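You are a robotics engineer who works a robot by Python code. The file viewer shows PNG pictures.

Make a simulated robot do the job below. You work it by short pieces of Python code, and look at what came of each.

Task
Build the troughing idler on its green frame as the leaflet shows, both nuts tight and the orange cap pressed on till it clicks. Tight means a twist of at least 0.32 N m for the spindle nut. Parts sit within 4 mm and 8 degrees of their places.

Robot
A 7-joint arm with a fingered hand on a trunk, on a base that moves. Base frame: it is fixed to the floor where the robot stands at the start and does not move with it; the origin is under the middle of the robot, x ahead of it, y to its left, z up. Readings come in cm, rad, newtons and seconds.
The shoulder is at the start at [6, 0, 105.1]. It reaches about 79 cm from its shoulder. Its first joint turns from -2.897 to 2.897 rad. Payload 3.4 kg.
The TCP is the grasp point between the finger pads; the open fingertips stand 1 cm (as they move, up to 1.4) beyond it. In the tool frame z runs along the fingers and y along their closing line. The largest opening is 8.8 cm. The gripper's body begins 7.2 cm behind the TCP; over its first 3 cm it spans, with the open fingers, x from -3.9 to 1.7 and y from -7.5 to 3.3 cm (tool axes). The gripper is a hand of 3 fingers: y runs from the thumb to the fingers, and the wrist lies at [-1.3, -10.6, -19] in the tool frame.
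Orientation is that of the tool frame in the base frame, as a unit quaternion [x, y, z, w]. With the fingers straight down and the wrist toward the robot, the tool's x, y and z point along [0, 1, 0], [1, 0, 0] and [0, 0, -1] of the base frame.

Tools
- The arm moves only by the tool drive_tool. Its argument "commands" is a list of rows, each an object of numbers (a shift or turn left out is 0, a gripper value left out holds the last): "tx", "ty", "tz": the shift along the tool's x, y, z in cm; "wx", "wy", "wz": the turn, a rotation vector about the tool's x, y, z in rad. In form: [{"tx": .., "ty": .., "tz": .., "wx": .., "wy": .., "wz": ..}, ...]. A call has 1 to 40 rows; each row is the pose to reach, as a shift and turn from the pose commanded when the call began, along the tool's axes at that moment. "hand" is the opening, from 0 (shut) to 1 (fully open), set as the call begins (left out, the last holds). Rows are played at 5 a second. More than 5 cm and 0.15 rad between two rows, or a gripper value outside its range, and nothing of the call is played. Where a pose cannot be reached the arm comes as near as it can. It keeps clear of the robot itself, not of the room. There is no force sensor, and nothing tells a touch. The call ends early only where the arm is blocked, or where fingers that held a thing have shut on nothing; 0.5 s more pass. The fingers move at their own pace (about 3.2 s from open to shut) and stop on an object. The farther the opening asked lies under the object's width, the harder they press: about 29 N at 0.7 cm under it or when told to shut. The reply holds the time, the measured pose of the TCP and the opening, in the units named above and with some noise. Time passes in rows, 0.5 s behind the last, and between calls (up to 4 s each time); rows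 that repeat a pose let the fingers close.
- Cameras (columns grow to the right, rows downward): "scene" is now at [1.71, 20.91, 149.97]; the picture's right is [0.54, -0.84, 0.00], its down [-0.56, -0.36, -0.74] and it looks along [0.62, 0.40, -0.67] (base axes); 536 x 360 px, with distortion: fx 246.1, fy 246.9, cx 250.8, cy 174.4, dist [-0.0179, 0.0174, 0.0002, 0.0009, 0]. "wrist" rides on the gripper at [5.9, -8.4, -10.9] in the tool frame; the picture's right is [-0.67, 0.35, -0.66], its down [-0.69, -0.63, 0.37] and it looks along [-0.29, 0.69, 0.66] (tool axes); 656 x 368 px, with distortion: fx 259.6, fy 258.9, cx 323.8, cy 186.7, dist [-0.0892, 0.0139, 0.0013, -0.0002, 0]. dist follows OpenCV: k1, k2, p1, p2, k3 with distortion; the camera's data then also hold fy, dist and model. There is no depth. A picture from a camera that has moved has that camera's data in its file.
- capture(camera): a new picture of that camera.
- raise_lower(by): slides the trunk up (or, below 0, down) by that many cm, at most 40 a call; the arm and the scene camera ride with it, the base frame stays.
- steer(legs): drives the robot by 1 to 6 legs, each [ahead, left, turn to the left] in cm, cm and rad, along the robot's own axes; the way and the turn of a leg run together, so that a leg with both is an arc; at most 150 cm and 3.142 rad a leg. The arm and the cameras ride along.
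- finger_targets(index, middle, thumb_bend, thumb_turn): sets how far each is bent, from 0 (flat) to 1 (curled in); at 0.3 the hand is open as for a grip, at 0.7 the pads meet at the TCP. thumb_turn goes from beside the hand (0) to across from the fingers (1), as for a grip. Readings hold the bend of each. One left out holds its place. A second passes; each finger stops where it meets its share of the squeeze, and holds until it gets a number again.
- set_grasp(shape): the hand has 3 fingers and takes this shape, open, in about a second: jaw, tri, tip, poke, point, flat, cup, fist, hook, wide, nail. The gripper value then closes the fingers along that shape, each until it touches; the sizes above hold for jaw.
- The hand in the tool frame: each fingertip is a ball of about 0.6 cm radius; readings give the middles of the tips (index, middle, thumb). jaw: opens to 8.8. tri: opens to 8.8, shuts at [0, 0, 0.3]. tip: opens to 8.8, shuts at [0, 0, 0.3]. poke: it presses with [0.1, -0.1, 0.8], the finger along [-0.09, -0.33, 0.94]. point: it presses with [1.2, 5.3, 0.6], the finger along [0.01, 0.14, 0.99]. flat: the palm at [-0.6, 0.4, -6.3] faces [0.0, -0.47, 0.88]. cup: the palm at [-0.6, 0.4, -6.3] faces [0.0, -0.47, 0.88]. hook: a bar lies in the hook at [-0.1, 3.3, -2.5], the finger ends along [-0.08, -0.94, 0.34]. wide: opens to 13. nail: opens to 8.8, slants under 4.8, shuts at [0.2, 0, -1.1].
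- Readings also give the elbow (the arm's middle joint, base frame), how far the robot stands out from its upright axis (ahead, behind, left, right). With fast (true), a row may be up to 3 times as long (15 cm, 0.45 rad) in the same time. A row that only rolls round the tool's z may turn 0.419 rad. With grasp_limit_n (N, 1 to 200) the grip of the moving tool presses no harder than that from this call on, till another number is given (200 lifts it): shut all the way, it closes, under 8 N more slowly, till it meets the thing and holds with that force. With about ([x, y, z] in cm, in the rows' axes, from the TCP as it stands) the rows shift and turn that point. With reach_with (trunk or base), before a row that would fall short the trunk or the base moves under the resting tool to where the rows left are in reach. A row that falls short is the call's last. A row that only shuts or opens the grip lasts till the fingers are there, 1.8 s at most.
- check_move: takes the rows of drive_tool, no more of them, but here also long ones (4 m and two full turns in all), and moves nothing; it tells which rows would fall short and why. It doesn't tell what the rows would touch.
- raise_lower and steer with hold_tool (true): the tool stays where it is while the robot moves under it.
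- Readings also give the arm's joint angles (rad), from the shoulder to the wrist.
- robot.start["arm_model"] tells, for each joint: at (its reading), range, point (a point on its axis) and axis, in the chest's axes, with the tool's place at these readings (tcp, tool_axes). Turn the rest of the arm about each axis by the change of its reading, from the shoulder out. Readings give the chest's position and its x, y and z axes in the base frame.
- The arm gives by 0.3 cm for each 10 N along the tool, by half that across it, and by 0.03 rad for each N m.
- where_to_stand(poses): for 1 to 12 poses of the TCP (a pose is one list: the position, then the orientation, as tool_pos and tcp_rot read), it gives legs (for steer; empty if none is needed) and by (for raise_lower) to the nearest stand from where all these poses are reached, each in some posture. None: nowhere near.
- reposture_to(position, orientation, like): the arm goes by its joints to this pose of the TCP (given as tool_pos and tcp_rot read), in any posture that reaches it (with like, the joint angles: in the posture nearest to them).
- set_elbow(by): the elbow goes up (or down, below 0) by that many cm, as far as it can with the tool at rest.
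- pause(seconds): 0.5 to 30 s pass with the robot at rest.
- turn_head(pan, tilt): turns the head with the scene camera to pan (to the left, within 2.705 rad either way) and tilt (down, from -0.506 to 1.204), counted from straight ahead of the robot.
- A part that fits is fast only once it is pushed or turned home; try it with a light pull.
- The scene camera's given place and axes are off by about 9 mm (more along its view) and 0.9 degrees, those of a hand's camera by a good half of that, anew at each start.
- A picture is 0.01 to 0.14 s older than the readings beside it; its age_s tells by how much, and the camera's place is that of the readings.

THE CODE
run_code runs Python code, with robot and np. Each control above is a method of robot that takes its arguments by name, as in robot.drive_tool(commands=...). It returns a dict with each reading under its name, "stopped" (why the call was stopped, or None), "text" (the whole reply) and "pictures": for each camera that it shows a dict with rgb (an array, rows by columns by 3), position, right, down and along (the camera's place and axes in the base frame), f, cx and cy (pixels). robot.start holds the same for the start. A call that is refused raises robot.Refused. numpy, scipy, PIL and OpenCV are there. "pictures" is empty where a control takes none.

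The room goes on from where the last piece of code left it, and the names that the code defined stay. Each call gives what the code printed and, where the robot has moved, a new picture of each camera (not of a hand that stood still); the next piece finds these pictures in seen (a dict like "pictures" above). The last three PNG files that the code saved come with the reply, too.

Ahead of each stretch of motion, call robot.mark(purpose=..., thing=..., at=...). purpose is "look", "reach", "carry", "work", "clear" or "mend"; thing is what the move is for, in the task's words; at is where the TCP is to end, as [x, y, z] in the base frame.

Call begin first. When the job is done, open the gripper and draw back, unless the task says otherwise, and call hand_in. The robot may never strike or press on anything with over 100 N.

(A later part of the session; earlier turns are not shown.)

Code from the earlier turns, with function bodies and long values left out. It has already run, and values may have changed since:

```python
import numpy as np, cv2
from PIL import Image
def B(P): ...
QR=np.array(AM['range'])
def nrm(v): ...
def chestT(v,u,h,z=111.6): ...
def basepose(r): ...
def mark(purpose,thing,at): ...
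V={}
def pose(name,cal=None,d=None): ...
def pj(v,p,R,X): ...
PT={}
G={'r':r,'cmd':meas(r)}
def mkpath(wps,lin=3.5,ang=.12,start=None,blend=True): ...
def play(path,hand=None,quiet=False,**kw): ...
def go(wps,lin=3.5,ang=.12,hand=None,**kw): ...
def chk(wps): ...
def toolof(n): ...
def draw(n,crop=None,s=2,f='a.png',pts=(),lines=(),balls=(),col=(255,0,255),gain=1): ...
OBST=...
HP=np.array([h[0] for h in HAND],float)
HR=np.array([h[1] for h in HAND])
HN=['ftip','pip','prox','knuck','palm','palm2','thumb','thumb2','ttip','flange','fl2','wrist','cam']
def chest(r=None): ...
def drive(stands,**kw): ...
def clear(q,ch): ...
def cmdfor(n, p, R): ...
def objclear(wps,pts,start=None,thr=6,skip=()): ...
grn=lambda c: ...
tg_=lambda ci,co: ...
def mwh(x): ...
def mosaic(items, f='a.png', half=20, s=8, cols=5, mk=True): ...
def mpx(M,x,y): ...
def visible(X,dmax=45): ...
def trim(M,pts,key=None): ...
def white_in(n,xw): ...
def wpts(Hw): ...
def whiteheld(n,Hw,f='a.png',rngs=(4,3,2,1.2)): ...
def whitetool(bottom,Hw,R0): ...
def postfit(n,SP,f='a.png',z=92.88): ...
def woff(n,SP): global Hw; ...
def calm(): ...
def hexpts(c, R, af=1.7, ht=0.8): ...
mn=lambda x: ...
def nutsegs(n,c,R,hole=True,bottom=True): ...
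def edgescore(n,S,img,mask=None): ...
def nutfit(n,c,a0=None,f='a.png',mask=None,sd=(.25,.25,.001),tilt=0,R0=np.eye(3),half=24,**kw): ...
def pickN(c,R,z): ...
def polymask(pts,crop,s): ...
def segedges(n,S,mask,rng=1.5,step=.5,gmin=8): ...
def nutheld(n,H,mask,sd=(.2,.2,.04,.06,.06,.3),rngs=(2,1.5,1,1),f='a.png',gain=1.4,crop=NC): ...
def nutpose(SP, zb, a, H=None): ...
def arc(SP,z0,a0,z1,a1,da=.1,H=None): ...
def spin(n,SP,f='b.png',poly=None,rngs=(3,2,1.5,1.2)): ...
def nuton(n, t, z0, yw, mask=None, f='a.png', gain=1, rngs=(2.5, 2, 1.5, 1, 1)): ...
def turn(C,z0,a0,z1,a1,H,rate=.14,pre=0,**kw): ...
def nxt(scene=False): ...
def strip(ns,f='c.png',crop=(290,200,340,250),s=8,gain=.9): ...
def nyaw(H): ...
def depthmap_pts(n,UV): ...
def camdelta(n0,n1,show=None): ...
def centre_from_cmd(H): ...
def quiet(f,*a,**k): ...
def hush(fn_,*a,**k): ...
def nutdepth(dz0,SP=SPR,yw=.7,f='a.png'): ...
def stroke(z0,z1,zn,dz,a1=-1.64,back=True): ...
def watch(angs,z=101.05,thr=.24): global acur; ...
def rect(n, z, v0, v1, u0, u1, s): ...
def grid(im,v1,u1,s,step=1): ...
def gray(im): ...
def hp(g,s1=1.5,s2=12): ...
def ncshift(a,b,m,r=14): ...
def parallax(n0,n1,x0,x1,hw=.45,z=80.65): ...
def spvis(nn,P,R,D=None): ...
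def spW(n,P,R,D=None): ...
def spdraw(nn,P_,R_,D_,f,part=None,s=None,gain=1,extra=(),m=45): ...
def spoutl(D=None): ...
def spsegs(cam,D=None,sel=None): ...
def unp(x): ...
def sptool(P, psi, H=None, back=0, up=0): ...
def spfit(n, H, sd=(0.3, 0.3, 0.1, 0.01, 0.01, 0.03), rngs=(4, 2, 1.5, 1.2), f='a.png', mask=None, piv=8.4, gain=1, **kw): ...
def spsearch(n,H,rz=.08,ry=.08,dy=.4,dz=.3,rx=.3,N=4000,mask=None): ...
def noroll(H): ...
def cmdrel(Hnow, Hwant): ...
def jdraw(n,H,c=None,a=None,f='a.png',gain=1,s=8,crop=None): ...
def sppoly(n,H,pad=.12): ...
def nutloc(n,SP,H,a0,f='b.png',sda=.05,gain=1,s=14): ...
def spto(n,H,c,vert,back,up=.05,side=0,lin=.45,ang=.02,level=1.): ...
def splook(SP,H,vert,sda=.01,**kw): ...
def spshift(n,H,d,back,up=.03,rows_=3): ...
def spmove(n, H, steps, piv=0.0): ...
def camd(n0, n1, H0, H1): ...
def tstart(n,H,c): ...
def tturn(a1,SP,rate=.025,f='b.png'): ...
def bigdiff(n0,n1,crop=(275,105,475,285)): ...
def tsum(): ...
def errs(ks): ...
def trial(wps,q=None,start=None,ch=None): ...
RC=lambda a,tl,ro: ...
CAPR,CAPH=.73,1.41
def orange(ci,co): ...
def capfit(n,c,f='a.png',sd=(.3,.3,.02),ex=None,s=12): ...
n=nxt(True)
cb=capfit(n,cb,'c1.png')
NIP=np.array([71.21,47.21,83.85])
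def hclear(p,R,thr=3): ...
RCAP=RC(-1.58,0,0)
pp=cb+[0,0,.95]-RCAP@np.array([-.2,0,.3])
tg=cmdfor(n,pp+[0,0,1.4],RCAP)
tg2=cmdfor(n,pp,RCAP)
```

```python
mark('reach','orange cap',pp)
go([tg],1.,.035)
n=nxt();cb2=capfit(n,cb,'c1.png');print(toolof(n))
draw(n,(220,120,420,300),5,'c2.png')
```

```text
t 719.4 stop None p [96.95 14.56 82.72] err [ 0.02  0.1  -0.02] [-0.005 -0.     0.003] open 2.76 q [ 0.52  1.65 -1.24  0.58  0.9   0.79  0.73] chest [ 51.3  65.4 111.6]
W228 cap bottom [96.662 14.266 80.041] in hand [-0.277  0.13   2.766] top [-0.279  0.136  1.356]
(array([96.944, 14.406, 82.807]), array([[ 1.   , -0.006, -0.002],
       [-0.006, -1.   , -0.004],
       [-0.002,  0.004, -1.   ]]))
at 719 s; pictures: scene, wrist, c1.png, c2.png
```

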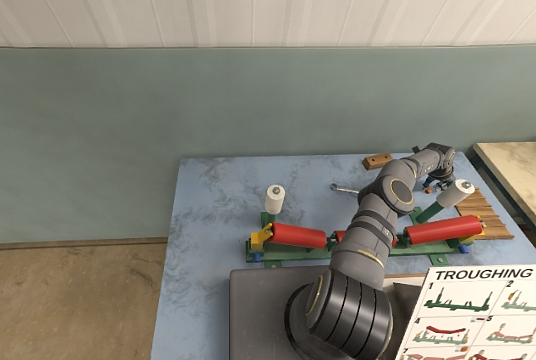

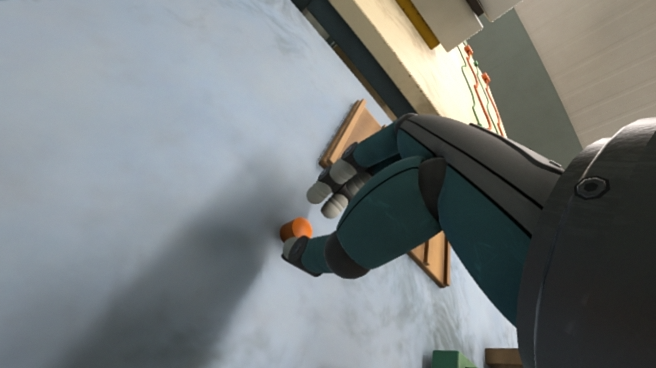

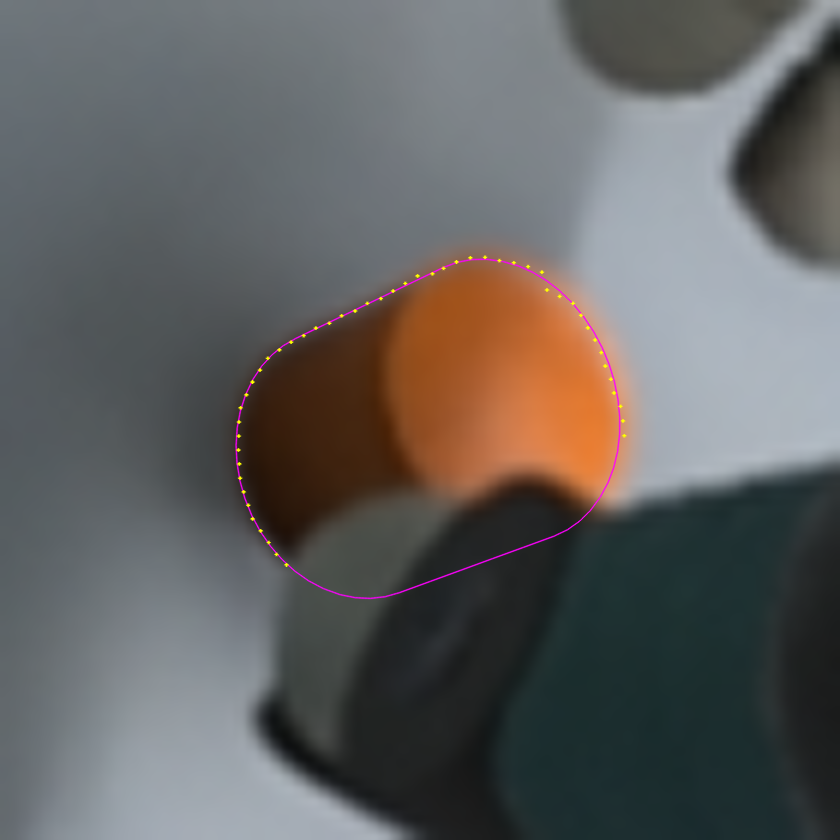

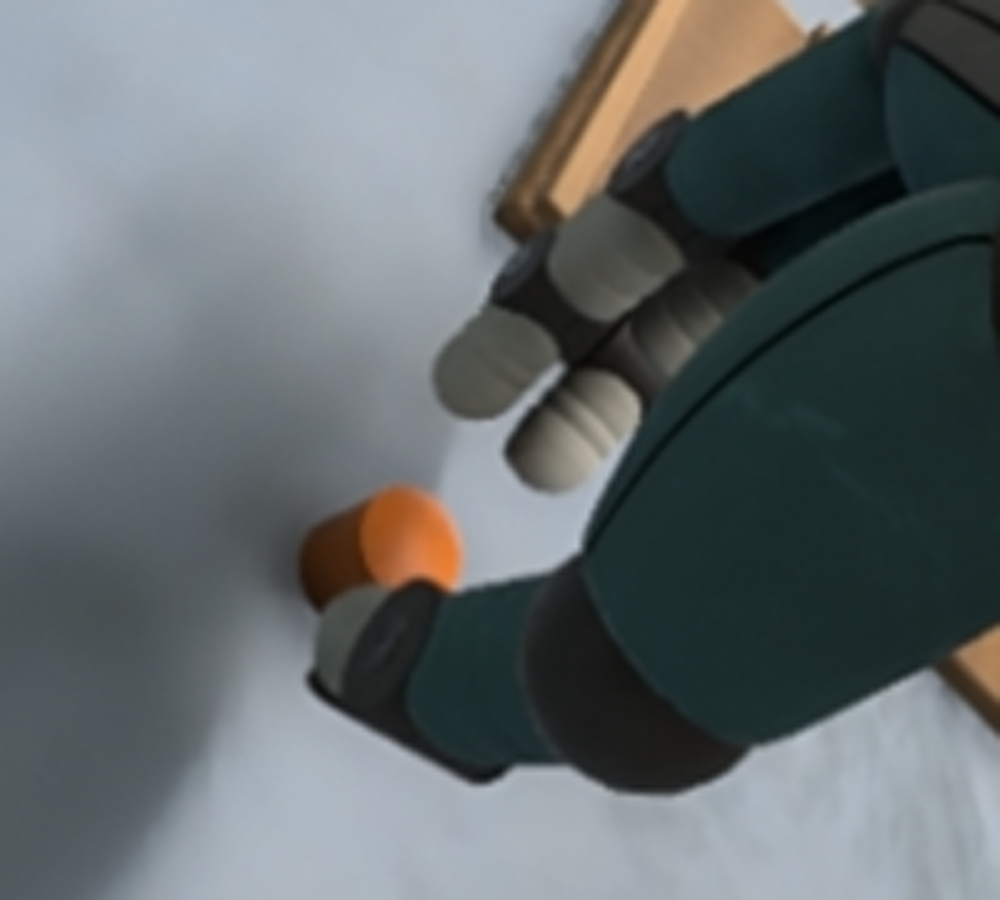

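```python
p,R=G['cmd'];tg=(p+R@np.array([-.06,.1,1.52]),R)
go([tg],.6,.035)
n=nxt();print(toolof(n));draw(n,(250,150,390,290),6,'c2.png')
cb3=capfit(n,cb2,'c1.png',ex=[[(282,240),(296,236),(335,232),(335,280),(280,280)]])
```

```text
t 720.8 stop None p [96.9  14.28 81.16] err [ 0.03 -0.08 -0.06] [-0.005 -0.     0.003] open 2.76 q [ 0.56  1.69 -1.25  0.5   0.88  0.79  0.78] chest [ 51.3  65.4 111.6]
(array([96.96 , 14.349, 81.295]), array([[ 1.   , -0.007, -0.002],
       [-0.007, -1.   , -0.006],
       [-0.002,  0.006, -1.   ]]))
W229 cap bottom [96.703 14.339 80.047] in hand [-0.254  0.005  1.249] top [-0.257  0.013 -0.161]
at 721 s; pictures: scene, wrist, c2.png, c1.png
```

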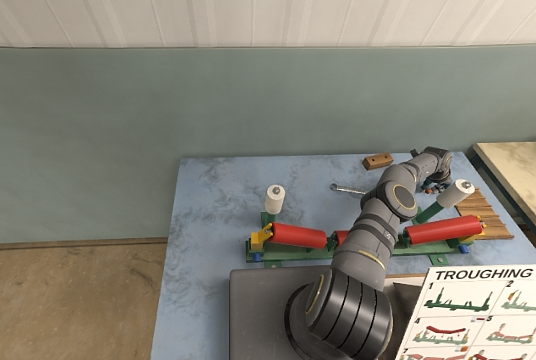

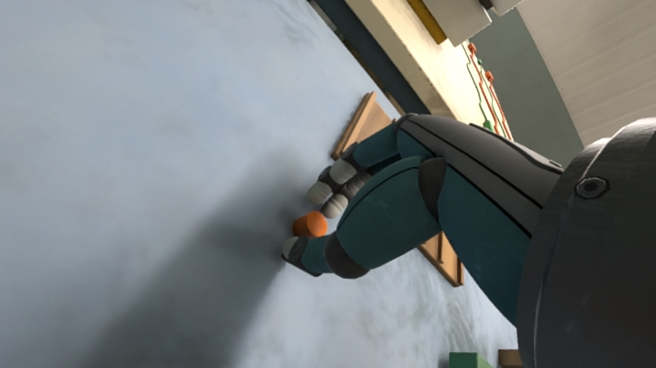

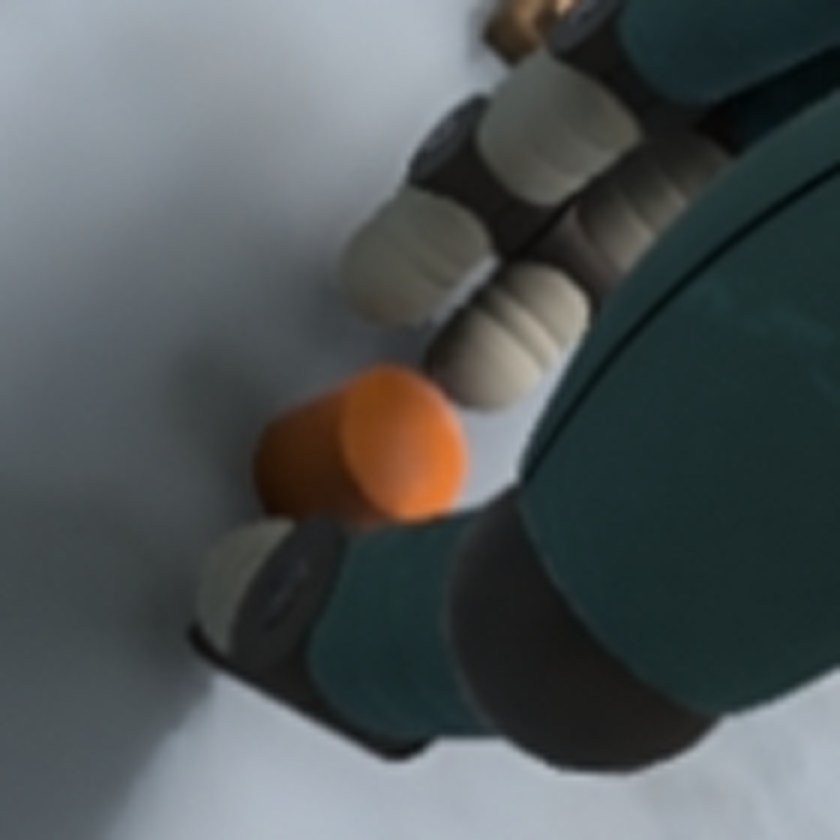

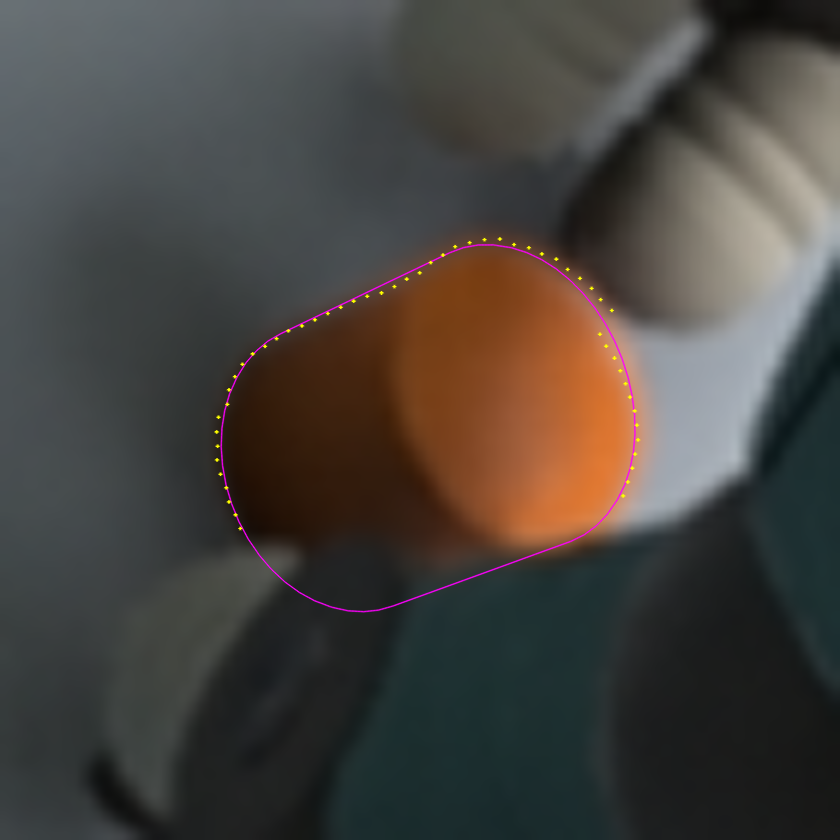

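```python
play([G['cmd']]*3,hand=0,grasp_limit_n=8)
print(G['r']['fingertips'],G['r']['bend'])
n=nxt();draw(n,(250,150,390,290),6,'c2.png',gain=1.4)
```

```text
t 723.0 stop None p [96.89 14.26 81.18] err [ 0.02 -0.1  -0.04] [-0.005 -0.     0.003] open 0.57 q [ 0.56  1.69 -1.25  0.5   0.88  0.79  0.78] chest [ 51.3  65.4 111.6]
[[0.44, 0.59, 0.21], [-1.03, 0.79, 0.43], [-0.01, -1.23, 0.3]] [0.7, 0.68, 0.65, 1.0]
at 723 s; pictures: scene, wrist, c2.png
```

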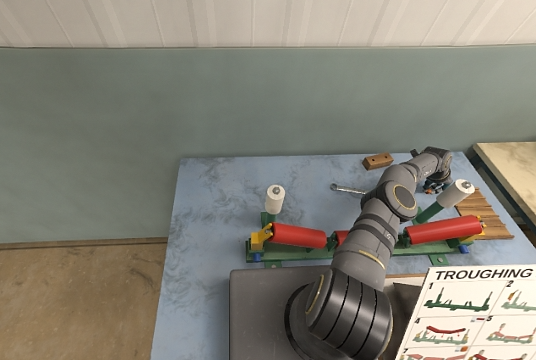

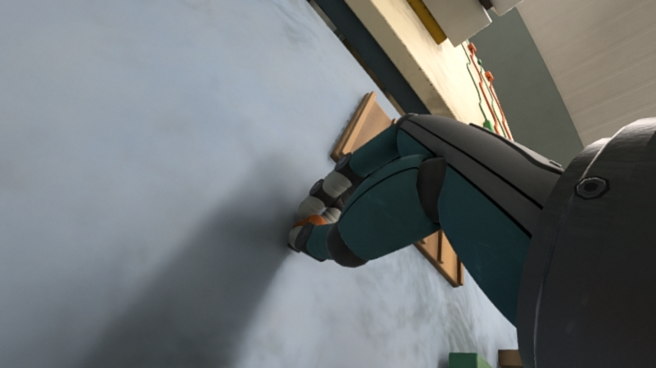

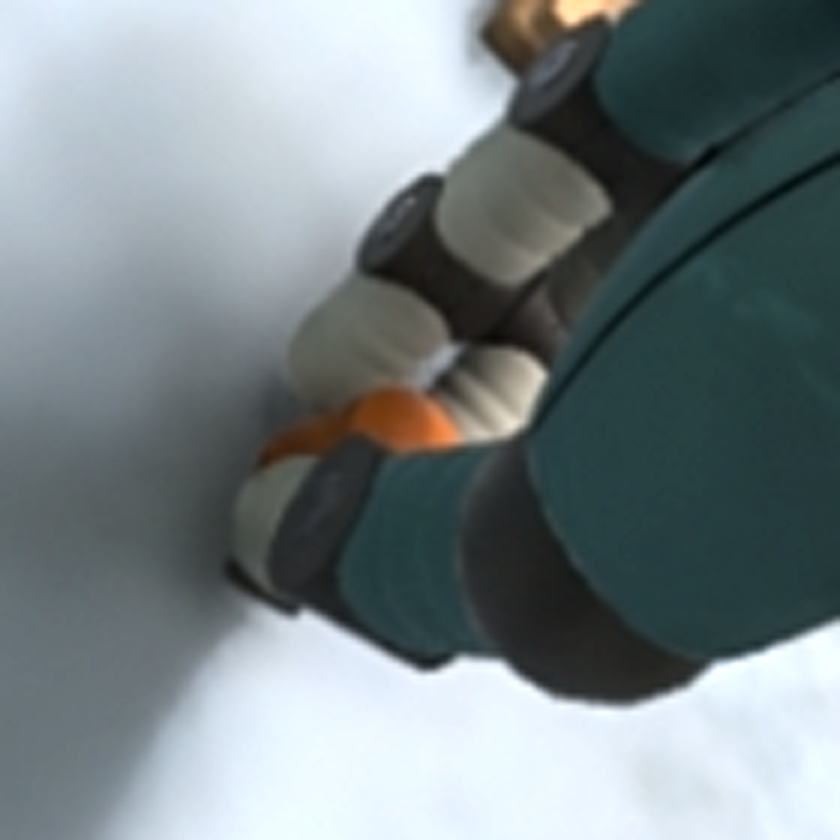

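```python
def circ3(ft):
    P=np.array(ft)[:,:2];A=2*(P[1:]-P[0]);b=(P[1:]**2).sum(1)-(P[0]**2).sum();c=np.linalg.solve(A,b);return c,np.linalg.norm(P[0]-c)
print(circ3(G['r']['fingertips']))
p,R=G['cmd']
for trav in ([101,58,111],[100,50,110],[98,47,108]):
  for a in (-1.58,-1.4):
    wps=[(p+[0,0,3],R),([99,26,97],RC(-1.55,.05,0)),(trav,RC(a,0,0))]
    print(trav,a);q=trial(wps,ch=chest())
```

```text
(array([-0.411, -0.165]), 1.1379877707461616)
[101, 58, 111] -1.58
  q [-0.98  1.14 -1.75  1.51  0.61  1.39  0.98] sw -1.35 q6min 0.74 dq 0.10 err 0.000 {'board': (4.1, 'upper'), 'spR': (3.4, 'wrist')}
[101, 58, 111] -1.4
  q [-1.05  1.1  -1.75  1.61  0.63  1.25  0.81] sw -1.29 q6min 0.74 dq 0.10 err 0.000 {'board': (4.1, 'upper'), 'spR': (3.4, 'wrist')}
[100, 50, 110] -1.58
  q [-0.84  1.11 -1.71  1.58  0.64  1.24  0.83] sw -1.28 q6min 0.74 dq 0.10 err 0.000 {'board': (4.1, 'upper'), 'spR': (3.4, 'wrist')}
[100, 50, 110] -1.4
  q [-0.9   1.04 -1.71  1.67  0.65  1.1   0.66] sw -1.20 q6min 0.74 dq 0.10 err 0.000 {'board': (4.1, 'upper'), 'spR': (3.4, 'wrist')}
[98, 47, 108] -1.58
  q [-0.82  1.1  -1.69  1.7   0.66  1.13  0.76] sw -1.24 q6min 0.74 dq 0.10 err 0.000 {'board': (4.1, 'upper'), 'spR': (3.4, 'wrist')}
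[98, 47, 108] -1.4
  q [-0.88  1.02 -1.69  1.78  0.68  0.99  0.58] sw -1.15 q6min 0.74 dq 0.10 err 0.000 {'board': (4.1, 'upper'), 'spR': (3.4, 'wrist')}
at 723 s; pictures: none, as the robot has not moved
```

```python
RN=RC(-1.47,0,0)
for vb in (27,25):
  for zt in (98,102):
    trav=np.array([NIP[0]+.3+51.2-vb,NIP[1],zt])
    wps=[(p+[0,0,3],R),([98.5,22,92],RC(-1.55,0,0)),([97.5,35,zt-1.5],RC(-1.5,0,0)),(trav,RN)]
    print(vb,zt);q=trial(wps,ch=chest())
    w={}
    for v_ in np.linspace(51.2,vb,15):
        for k,(d,m) in clear(q,chestT(v_,65.5,.008)).items():
            if d<min(7,w.get(k,(99,))[0]): w[k]=(round(float(d),1),m)
    print('  drive',w)
    ch=chestT(vb,65.3,.008);st=(trav-[51.2-vb,.2,0],RN)
    trial([(NIP+[.3,0,.1],RN)],q=q,start=st,ch=ch)
print(basepose(G['r']))
```

```text
27 98
  q [-0.9   1.12 -1.51  1.98  0.79  0.79  0.65] sw -1.14 q6min 0.72 dq 0.10 err 0.000 {'board': (4.1, 'upper'), 'spR': (3.4, 'wrist')}
  drive {'mid': (6.0, 'ftip'), 'board': (2.9, 'flange'), 'gusL': (6.9, 'pip')}
  q [-0.76  1.3  -1.15  1.95  1.    0.52  0.7 ] sw -1.12 q6min 0.52 dq 0.04 err 0.000 {'board': (3.2, 'flange'), 'mid': (1.6, 'pip'), 'riser': (2.3, 'pip'), 'gusL': (4.4, 'pip'), 'forks': (2.5, 'cam'), 'beam': (1.9, 'ftip'), 'wingL': (2.0, 'cam')}
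27 102
  q [-0.92  1.09 -1.61  1.95  0.74  0.88  0.63] sw -1.15 q6min 0.76 dq 0.10 err 0.000 {'board': (4.1, 'upper'), 'spR': (3.4, 'wrist')}
  drive {'board': (2.9, 'flange')}
  q [-0.76  1.31 -1.15  1.95  1.01  0.52  0.7 ] sw -1.13 q6min 0.52 dq 0.04 err 0.000 {'board': (2.6, 'flange'), 'mid': (1.6, 'pip'), 'riser': (2.3, 'pip'), 'gusL': (4.4, 'pip'), 'forks': (2.5, 'cam'), 'beam': (1.9, 'ftip'), 'wingL': (2.0, 'cam')}
25 98
  q [-0.85  1.15 -1.49  1.89  0.79  0.82  0.69] sw -1.16 q6min 0.72 dq 0.10 err 0.000 {'board': (4.1, 'upper'), 'spR': (3.4, 'wrist')}
  drive {'mid': (6.0, 'ftip'), 'board': (2.9, 'flange'), 'gusL': (6.9, 'pip')}
  q [-0.73  1.35 -1.16  1.86  0.98  0.57  0.75] sw -1.16 q6min 0.57 dq 0.03 err 0.000 {'board': (3.2, 'flange'), 'mid': (1.6, 'pip'), 'riser': (2.3, 'pip'), 'gusL': (4.4, 'pip'), 'forks': (2.5, 'cam'), 'beam': (1.9, 'ftip'), 'wingL': (2.0, 'cam')}
25 102
  q [-0.87  1.11 -1.58  1.86  0.74  0.91  0.67] sw -1.17 q6min 0.76 dq 0.10 err 0.000 {'board': (4.1, 'upper'), 'spR': (3.4, 'wrist')}
  drive {'board': (2.9, 'flange')}
  q [-0.73  1.35 -1.17  1.86  0.99  0.57  0.75] sw -1.16 q6min 0.57 dq 0.03 err 0.000 {'board': (2.6, 'flange'), 'mid': (1.6, 'pip'), 'riser': (2.3, 'pip'), 'gusL': (4.4, 'pip'), 'forks': (2.5, 'cam'), 'beam': (1.9, 'ftip'), 'wingL': (2.0, 'cam')}
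[51.301 65.446  0.008]
at 723 s; pictures: none, as the robot has not moved
```

```python
trav=np.array([101,47.4,97.5])
wps=[(p+[0,0,3],R),([98.5,22,92],RC(-1.55,0,0)),([99.5,35,96.5],RC(-1.5,0,0)),(trav,RN)]
q=trial(wps,ch=chest())
print(objclear(wps,[[-.4,-.2,1.3]]))
mark('carry','orange cap',NIP+[.4,0,.1])
pa=[(p+[0,0,z],R) for z in(.4,1.1,2.2)];pa+=mkpath([(p+[0,0,4],R)]+wps[1:],3.,.1,start=pa[-1])
play(pa)
print(G['r']['fingertips'],circ3(G['r']['fingertips']))
n=nxt();draw(n,(270,180,350,260),11,'c2.png',gain=1.2)
```

```text
q [-0.77  1.2  -1.45  1.74  0.78  0.88  0.75] sw -1.19 q6min 0.75 dq 0.10 err 0.000 {'board': (4.1, 'upper'), 'spR': (3.4, 'wrist')}
{'table': 0.5}
t 727.7 stop None p [100.88  47.28  97.62] err [-0.12 -0.12  0.12] [-0.005  0.005 -0.006] open 0.69 q [-0.76  1.24 -1.48  1.72  0.83  0.91  0.73] chest [ 51.3  65.5 111.6]
[[0.44, 0.59, 0.21], [-0.87, 0.75, 0.29], [-0.01, -1.17, 0.22]] (array([-0.316, -0.154]), 1.0606867483158973)
at 728 s; pictures: scene, wrist, c2.png
```

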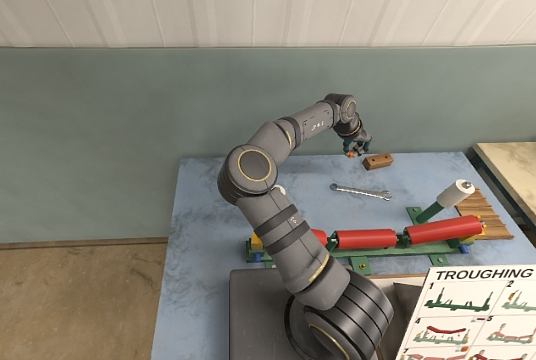

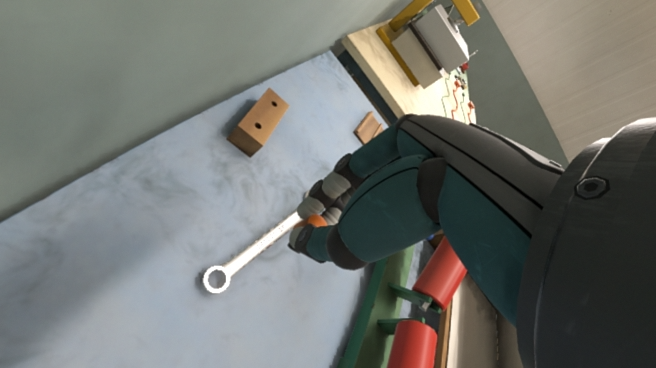

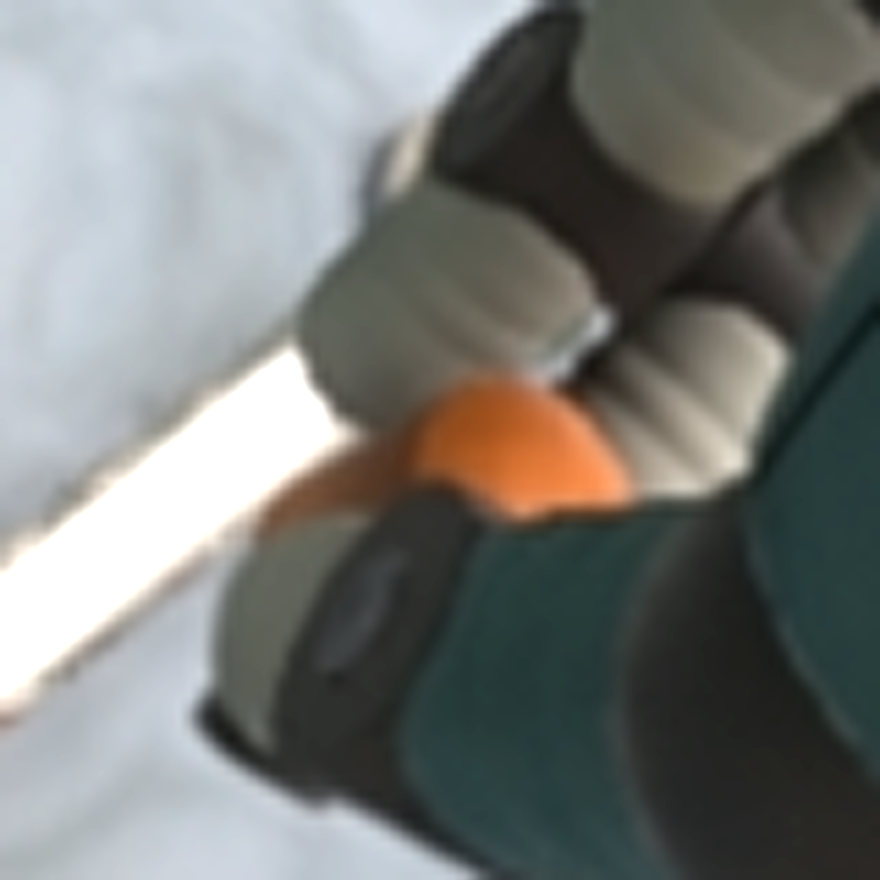

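```python
drive([(27,65.3,.008)])
n=nxt(True);print(G['r']['fingertips'],circ3(G['r']['fingertips']));print(toolof(n))
draw(n,(0,0,656,368),2,'c1.png',pts=[NIP,PT['nbFL'],PT['nbFR']])
draw(n,(270,180,350,260),11,'c2.png',gain=1.2)
draw('S'+n[1:],(268,100,468,300),5,'c3.png',pts=[NIP])
```

```text
base [27.069 65.32   0.012]
t 729.8 stop None p [76.93 47.43 97.6 ] err [0. 0. 0.] [0. 0. 0.] open 0.69 q [-0.76  1.24 -1.48  1.72  0.83  0.91  0.74] chest [ 27.1  65.3 111.5]
[[0.44, 0.59, 0.21], [-0.87, 0.75, 0.29], [-0.01, -1.17, 0.22]] (array([-0.316, -0.154]), 1.0606867483158973)
(array([77.021, 47.36 , 97.668]), array([[ 0.995,  0.1  , -0.005],
       [ 0.1  , -0.995, -0.006],
       [-0.006,  0.005, -1.   ]]))
at 730 s; pictures: scene, wrist, c1.png, c2.png, c3.png
```

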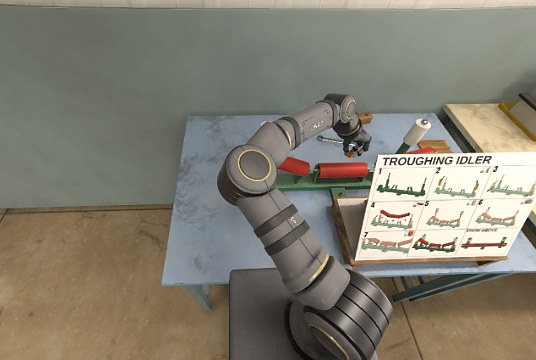

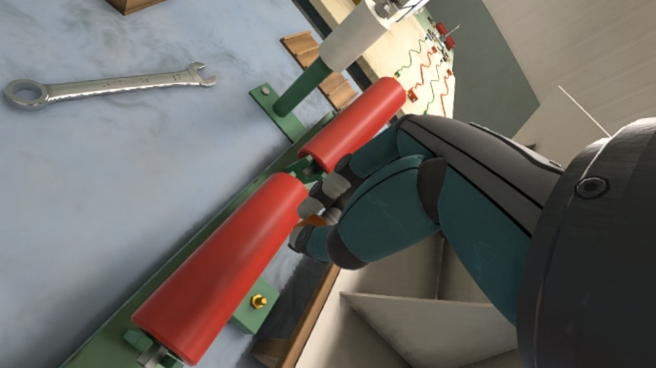

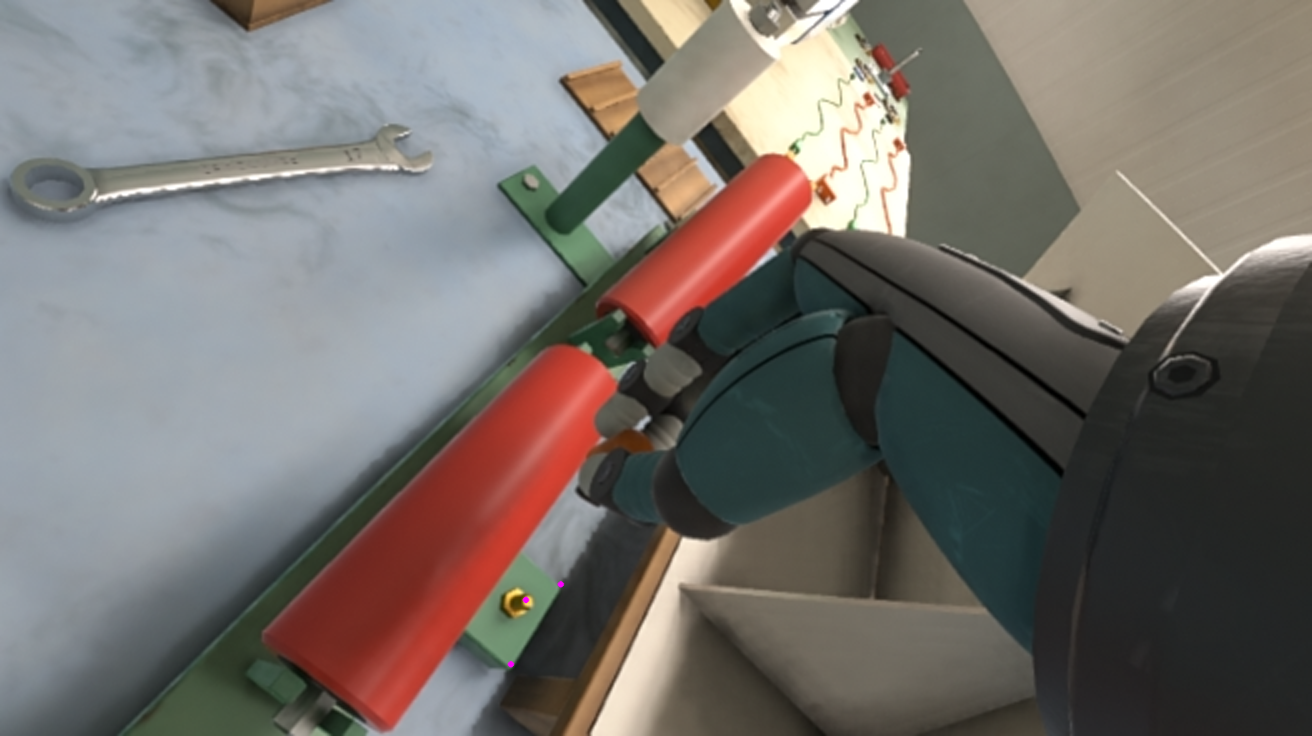

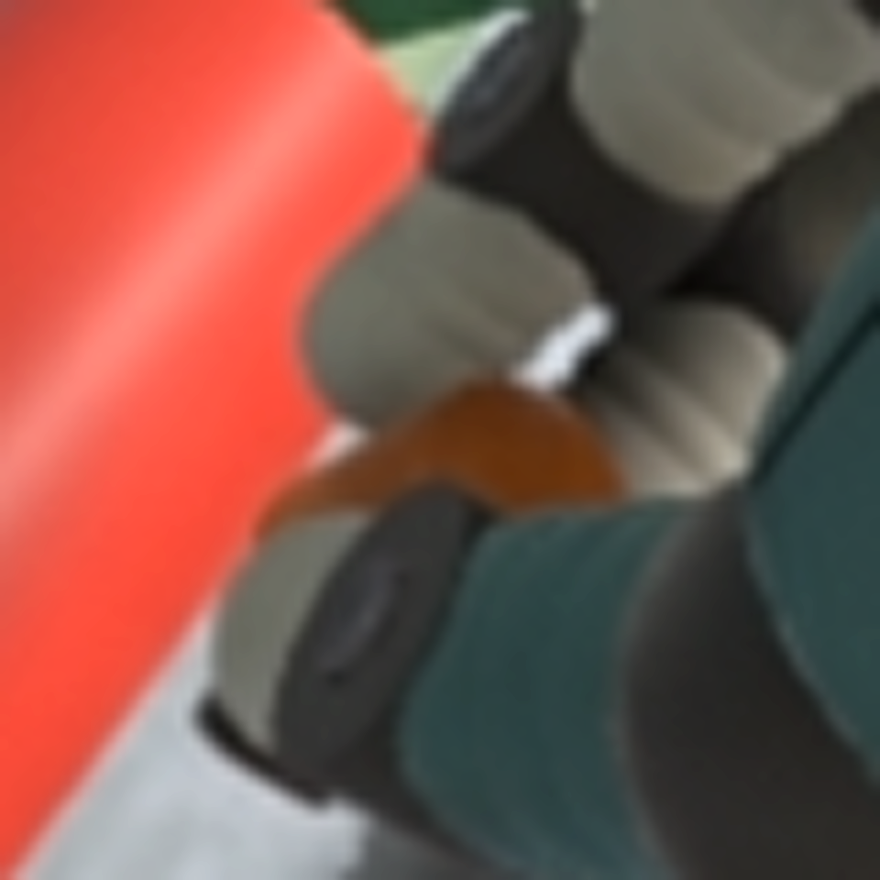

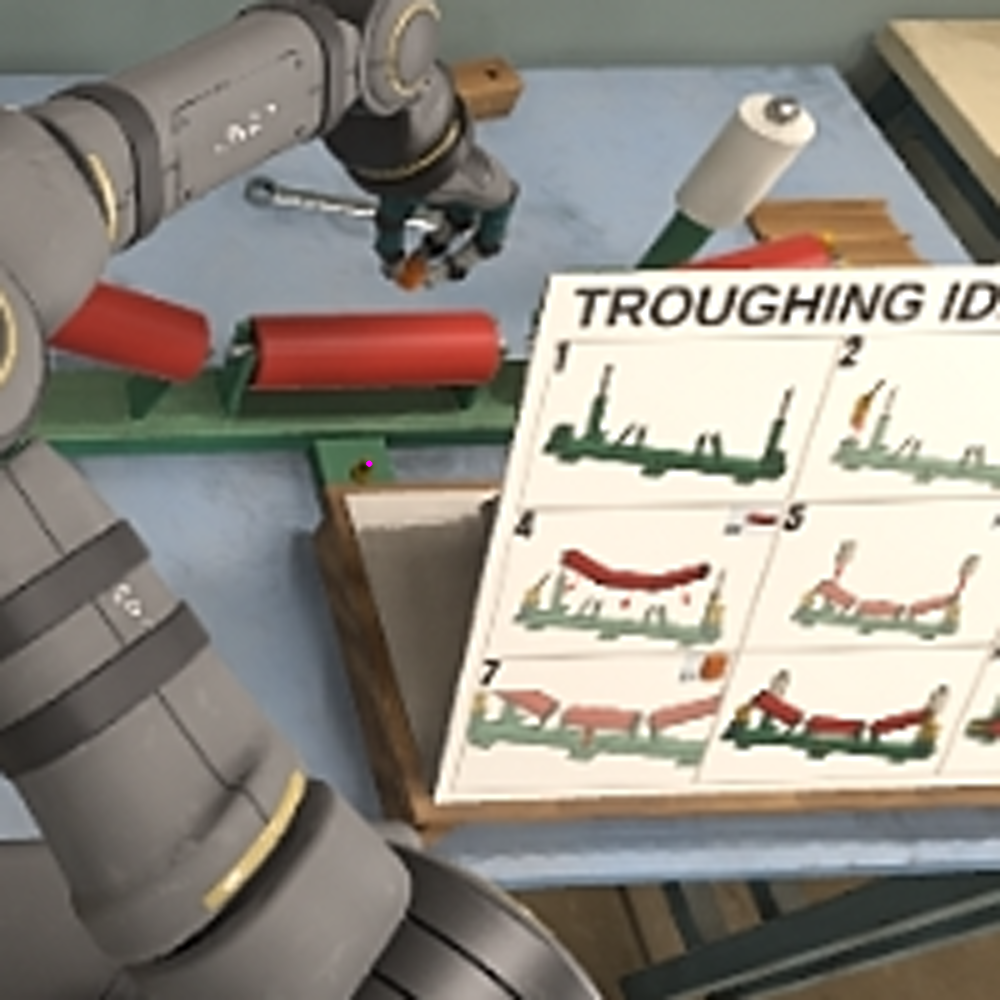

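```python
def caprings(n,c,ax):
    p,R=toolof(n);ax=nrm(np.array(ax,float));a=nrm(np.cross(ax,[0,1,0]));b=np.cross(ax,a);t=np.linspace(0,2*np.pi,50)[:,None]
    return [(np.array(c)-ax*z+CAPR*(a*np.cos(t)+b*np.sin(t)))@R.T+p for z in(0,CAPH)]
for i,(m,c) in enumerate([('W229',(-.254,.005,1.249)),('W230',(-.38,-.16,1.249)),('W231',(-.36,-.16,1.2)),('W232',(-.36,-.16,1.2))]):
    draw(m,(283,198,338,248),11,'m%d.png'%i,lines=caprings(m,c,[0,0,1]),gain=1.3)
ims=[np.array(Image.open('m%d.png'%i)) for i in range(4)]
Image.fromarray(np.vstack([np.hstack(ims[:2]),np.hstack(ims[2:])])).save('c1.png')
import os
for i in range(4): os.remove('m%d.png'%i)
```

```text
at 730 s; pictures: c1.png
```

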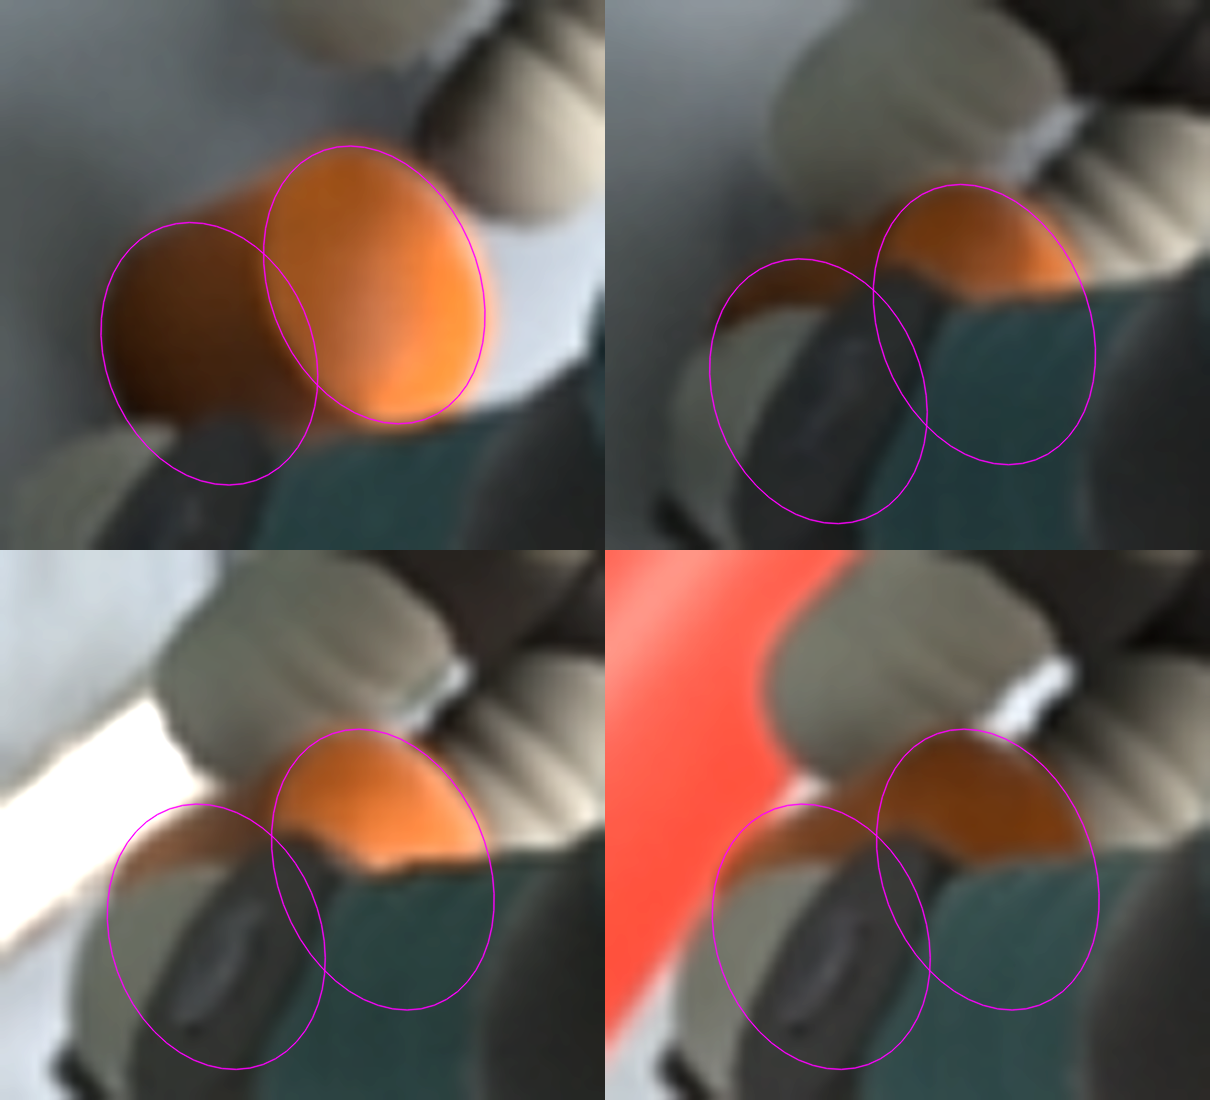

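```python
CH=np.array([-.35,-.15,1.24])
def over(N,dz,R=RN): return N+[0,0,dz]-R@CH
for dz in(1,1.5,2,2.5,3,4):
    X=CH+[0,0,dz];pt,Rt=toolof(n);print(dz,pj(V[n],*pose(n),pt+Rt@X),pj(V[n],*pose(n),pt+Rt@(X+[0,0,1.2])))
tg=cmdfor(n,over(NIP,3.0),RN);wps=[(tg[0]+[.6,0,6],tg[1]),(tg[0]+[0,0,3],tg[1]),tg]
trial(wps,ch=chest());print(objclear(wps,[CH+[.7,0,0],CH-[.7,0,0]]));print(tg[0])
```

```text
1 [[292.365 236.297]] [[281.867 240.523]]
1.5 [[287.861 238.111]] [[277.793 242.16 ]]
2 [[283.544 239.849]] [[273.882 243.73 ]]
2.5 [[279.403 241.513]] [[270.123 245.237]]
3 [[275.427 243.11 ]] [[266.51  246.685]]
4 [[267.939 246.112]] [[259.688 249.414]]
  q [-0.81  1.27 -1.27  1.99  1.    0.61  0.65] sw -1.17 q6min 0.61 dq 0.06 err 0.000 {'mid': (2.3, 'pip'), 'board': (4.6, 'wrist'), 'riser': (2.7, 'ttip'), 'gusL': (5.1, 'pip'), 'forks': (4.3, 'pip'), 'beam': (4.7, 'ftip'), 'wingL': (5.7, 'cam')}
{'mid': 2.8, 'riser': 2.4, 'beam': 4.5}
[71.482 47.164 88.022]
at 730 s; pictures: none, as the robot has not moved
```

```python
go(wps,2.,.08)
n=nxt(True);print(G['r']['fingertips'],circ3(G['r']['fingertips']));print(toolof(n))
draw(n,(0,0,656,368),2,'c1.png',pts=[NIP,PT['nbFL'],PT['nbFR']])
draw(n,(220,190,340,310),8,'c2.png',gain=1.2,pts=[NIP,PT['nbFL'],PT['nbFR']],lines=caprings(n,CH,[0,0,1]))
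draw('S'+n[1:],(300,130,380,210),11,'c3.png',pts=[NIP])
```

```text
t 731.8 stop None p [71.39 47.22 88.04] err [-0.1   0.05  0.02] [0.002 0.003 0.   ] open 0.69 q [-0.81  1.28 -1.27  1.98  1.    0.62  0.65] chest [ 27.1  65.2 111.5]
[[0.44, 0.59, 0.21], [-0.87, 0.75, 0.29], [-0.01, -1.17, 0.22]] (array([-0.316, -0.154]), 1.0606867483158973)
(array([71.645, 47.012, 88.032]), array([[ 0.995,  0.103,  0.001],
       [ 0.103, -0.995,  0.003],
       [ 0.001, -0.003, -1.   ]]))
at 732 s; pictures: scene, wrist, c1.png, c2.png, c3.png
```

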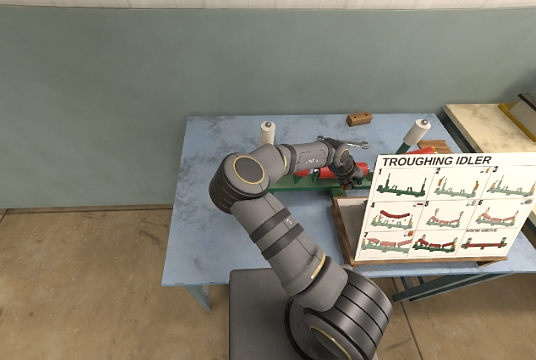

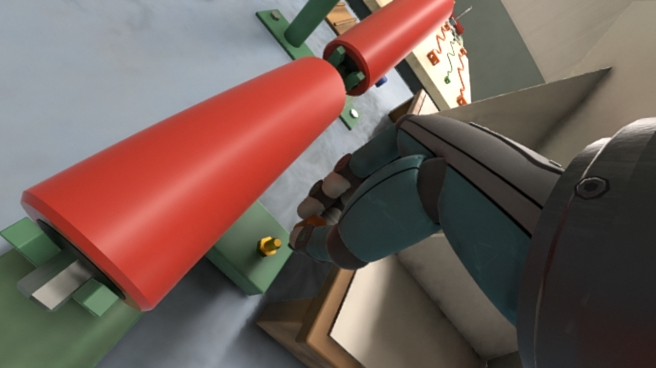

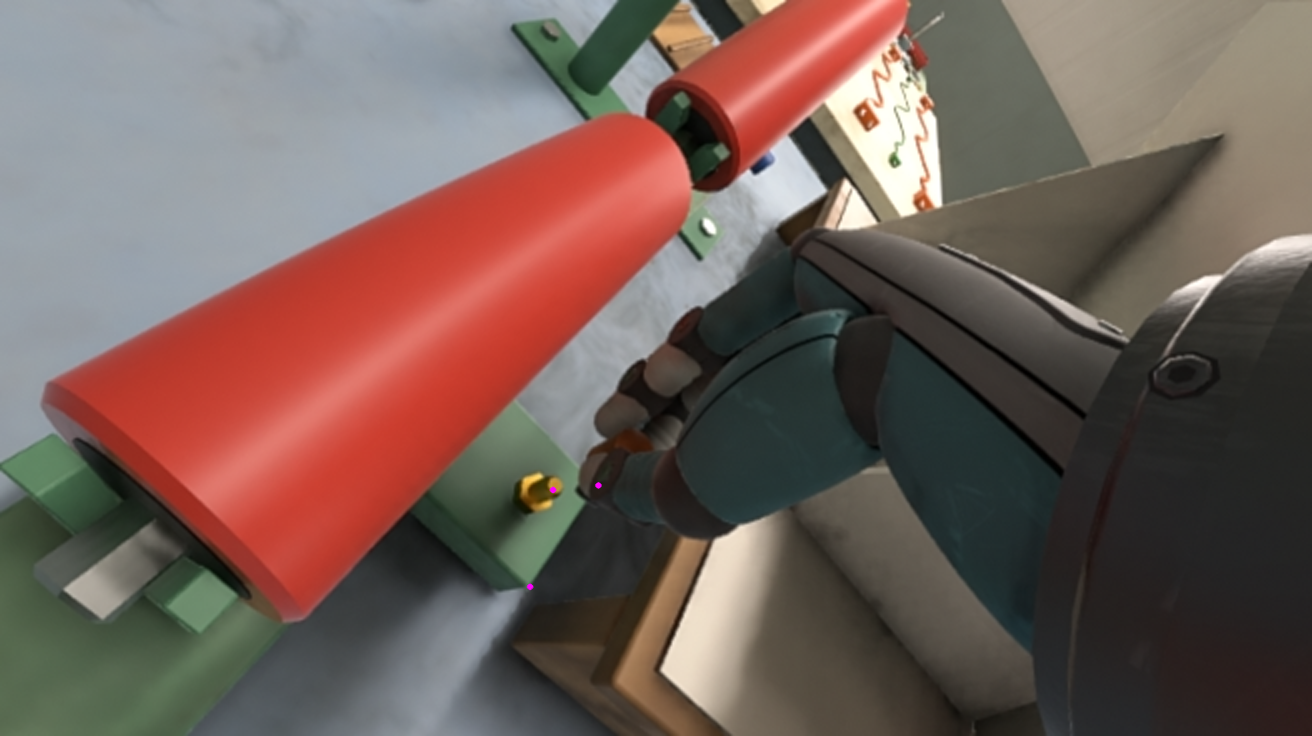

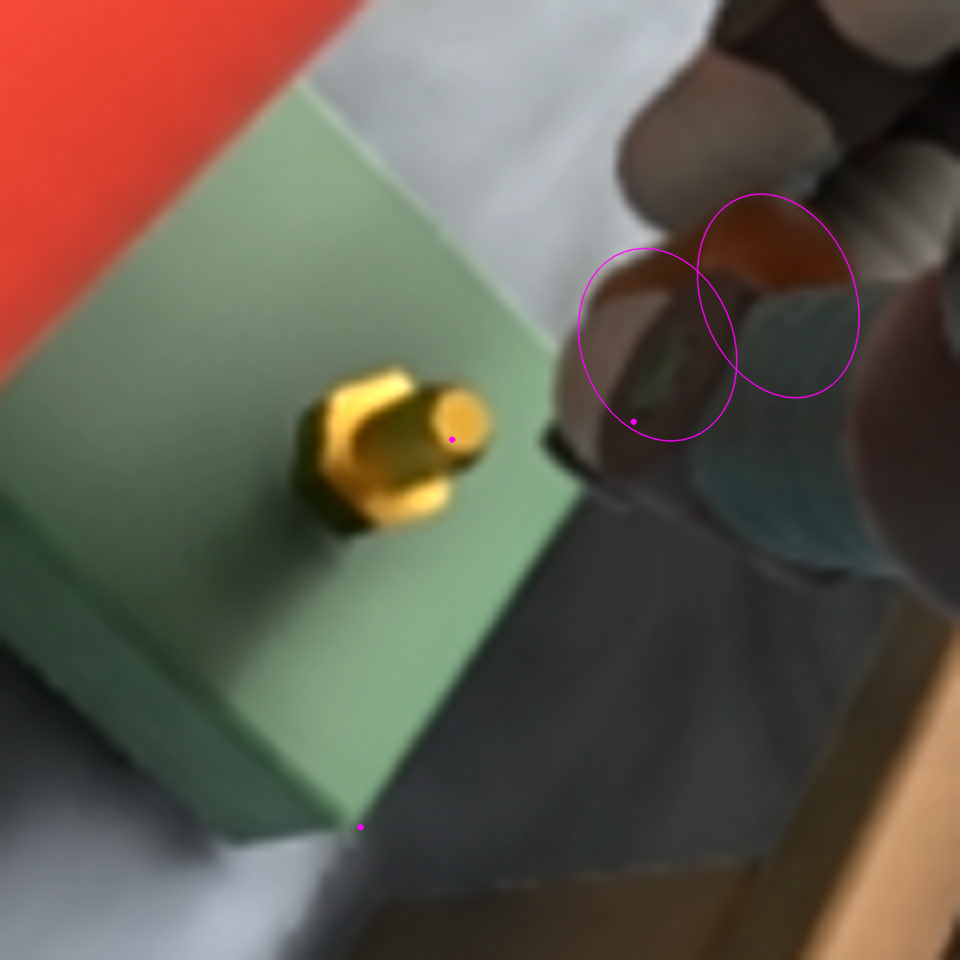

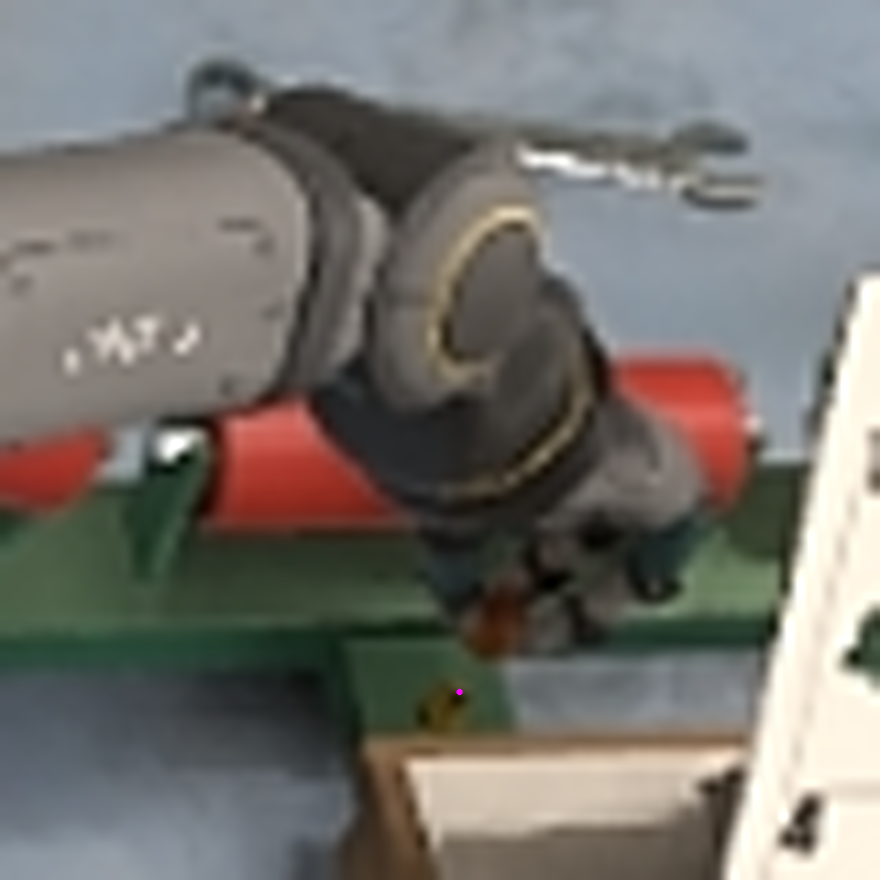

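```python
draw(n,(250,228,290,264),24,'c1.png')
draw('W232',(240,283,280,319),24,'c2.png')
draw('S'+n[1:],(332,178,356,202),36,'c3.png',gain=2.2)
```

```text
at 732 s; pictures: c1.png, c2.png, c3.png
```

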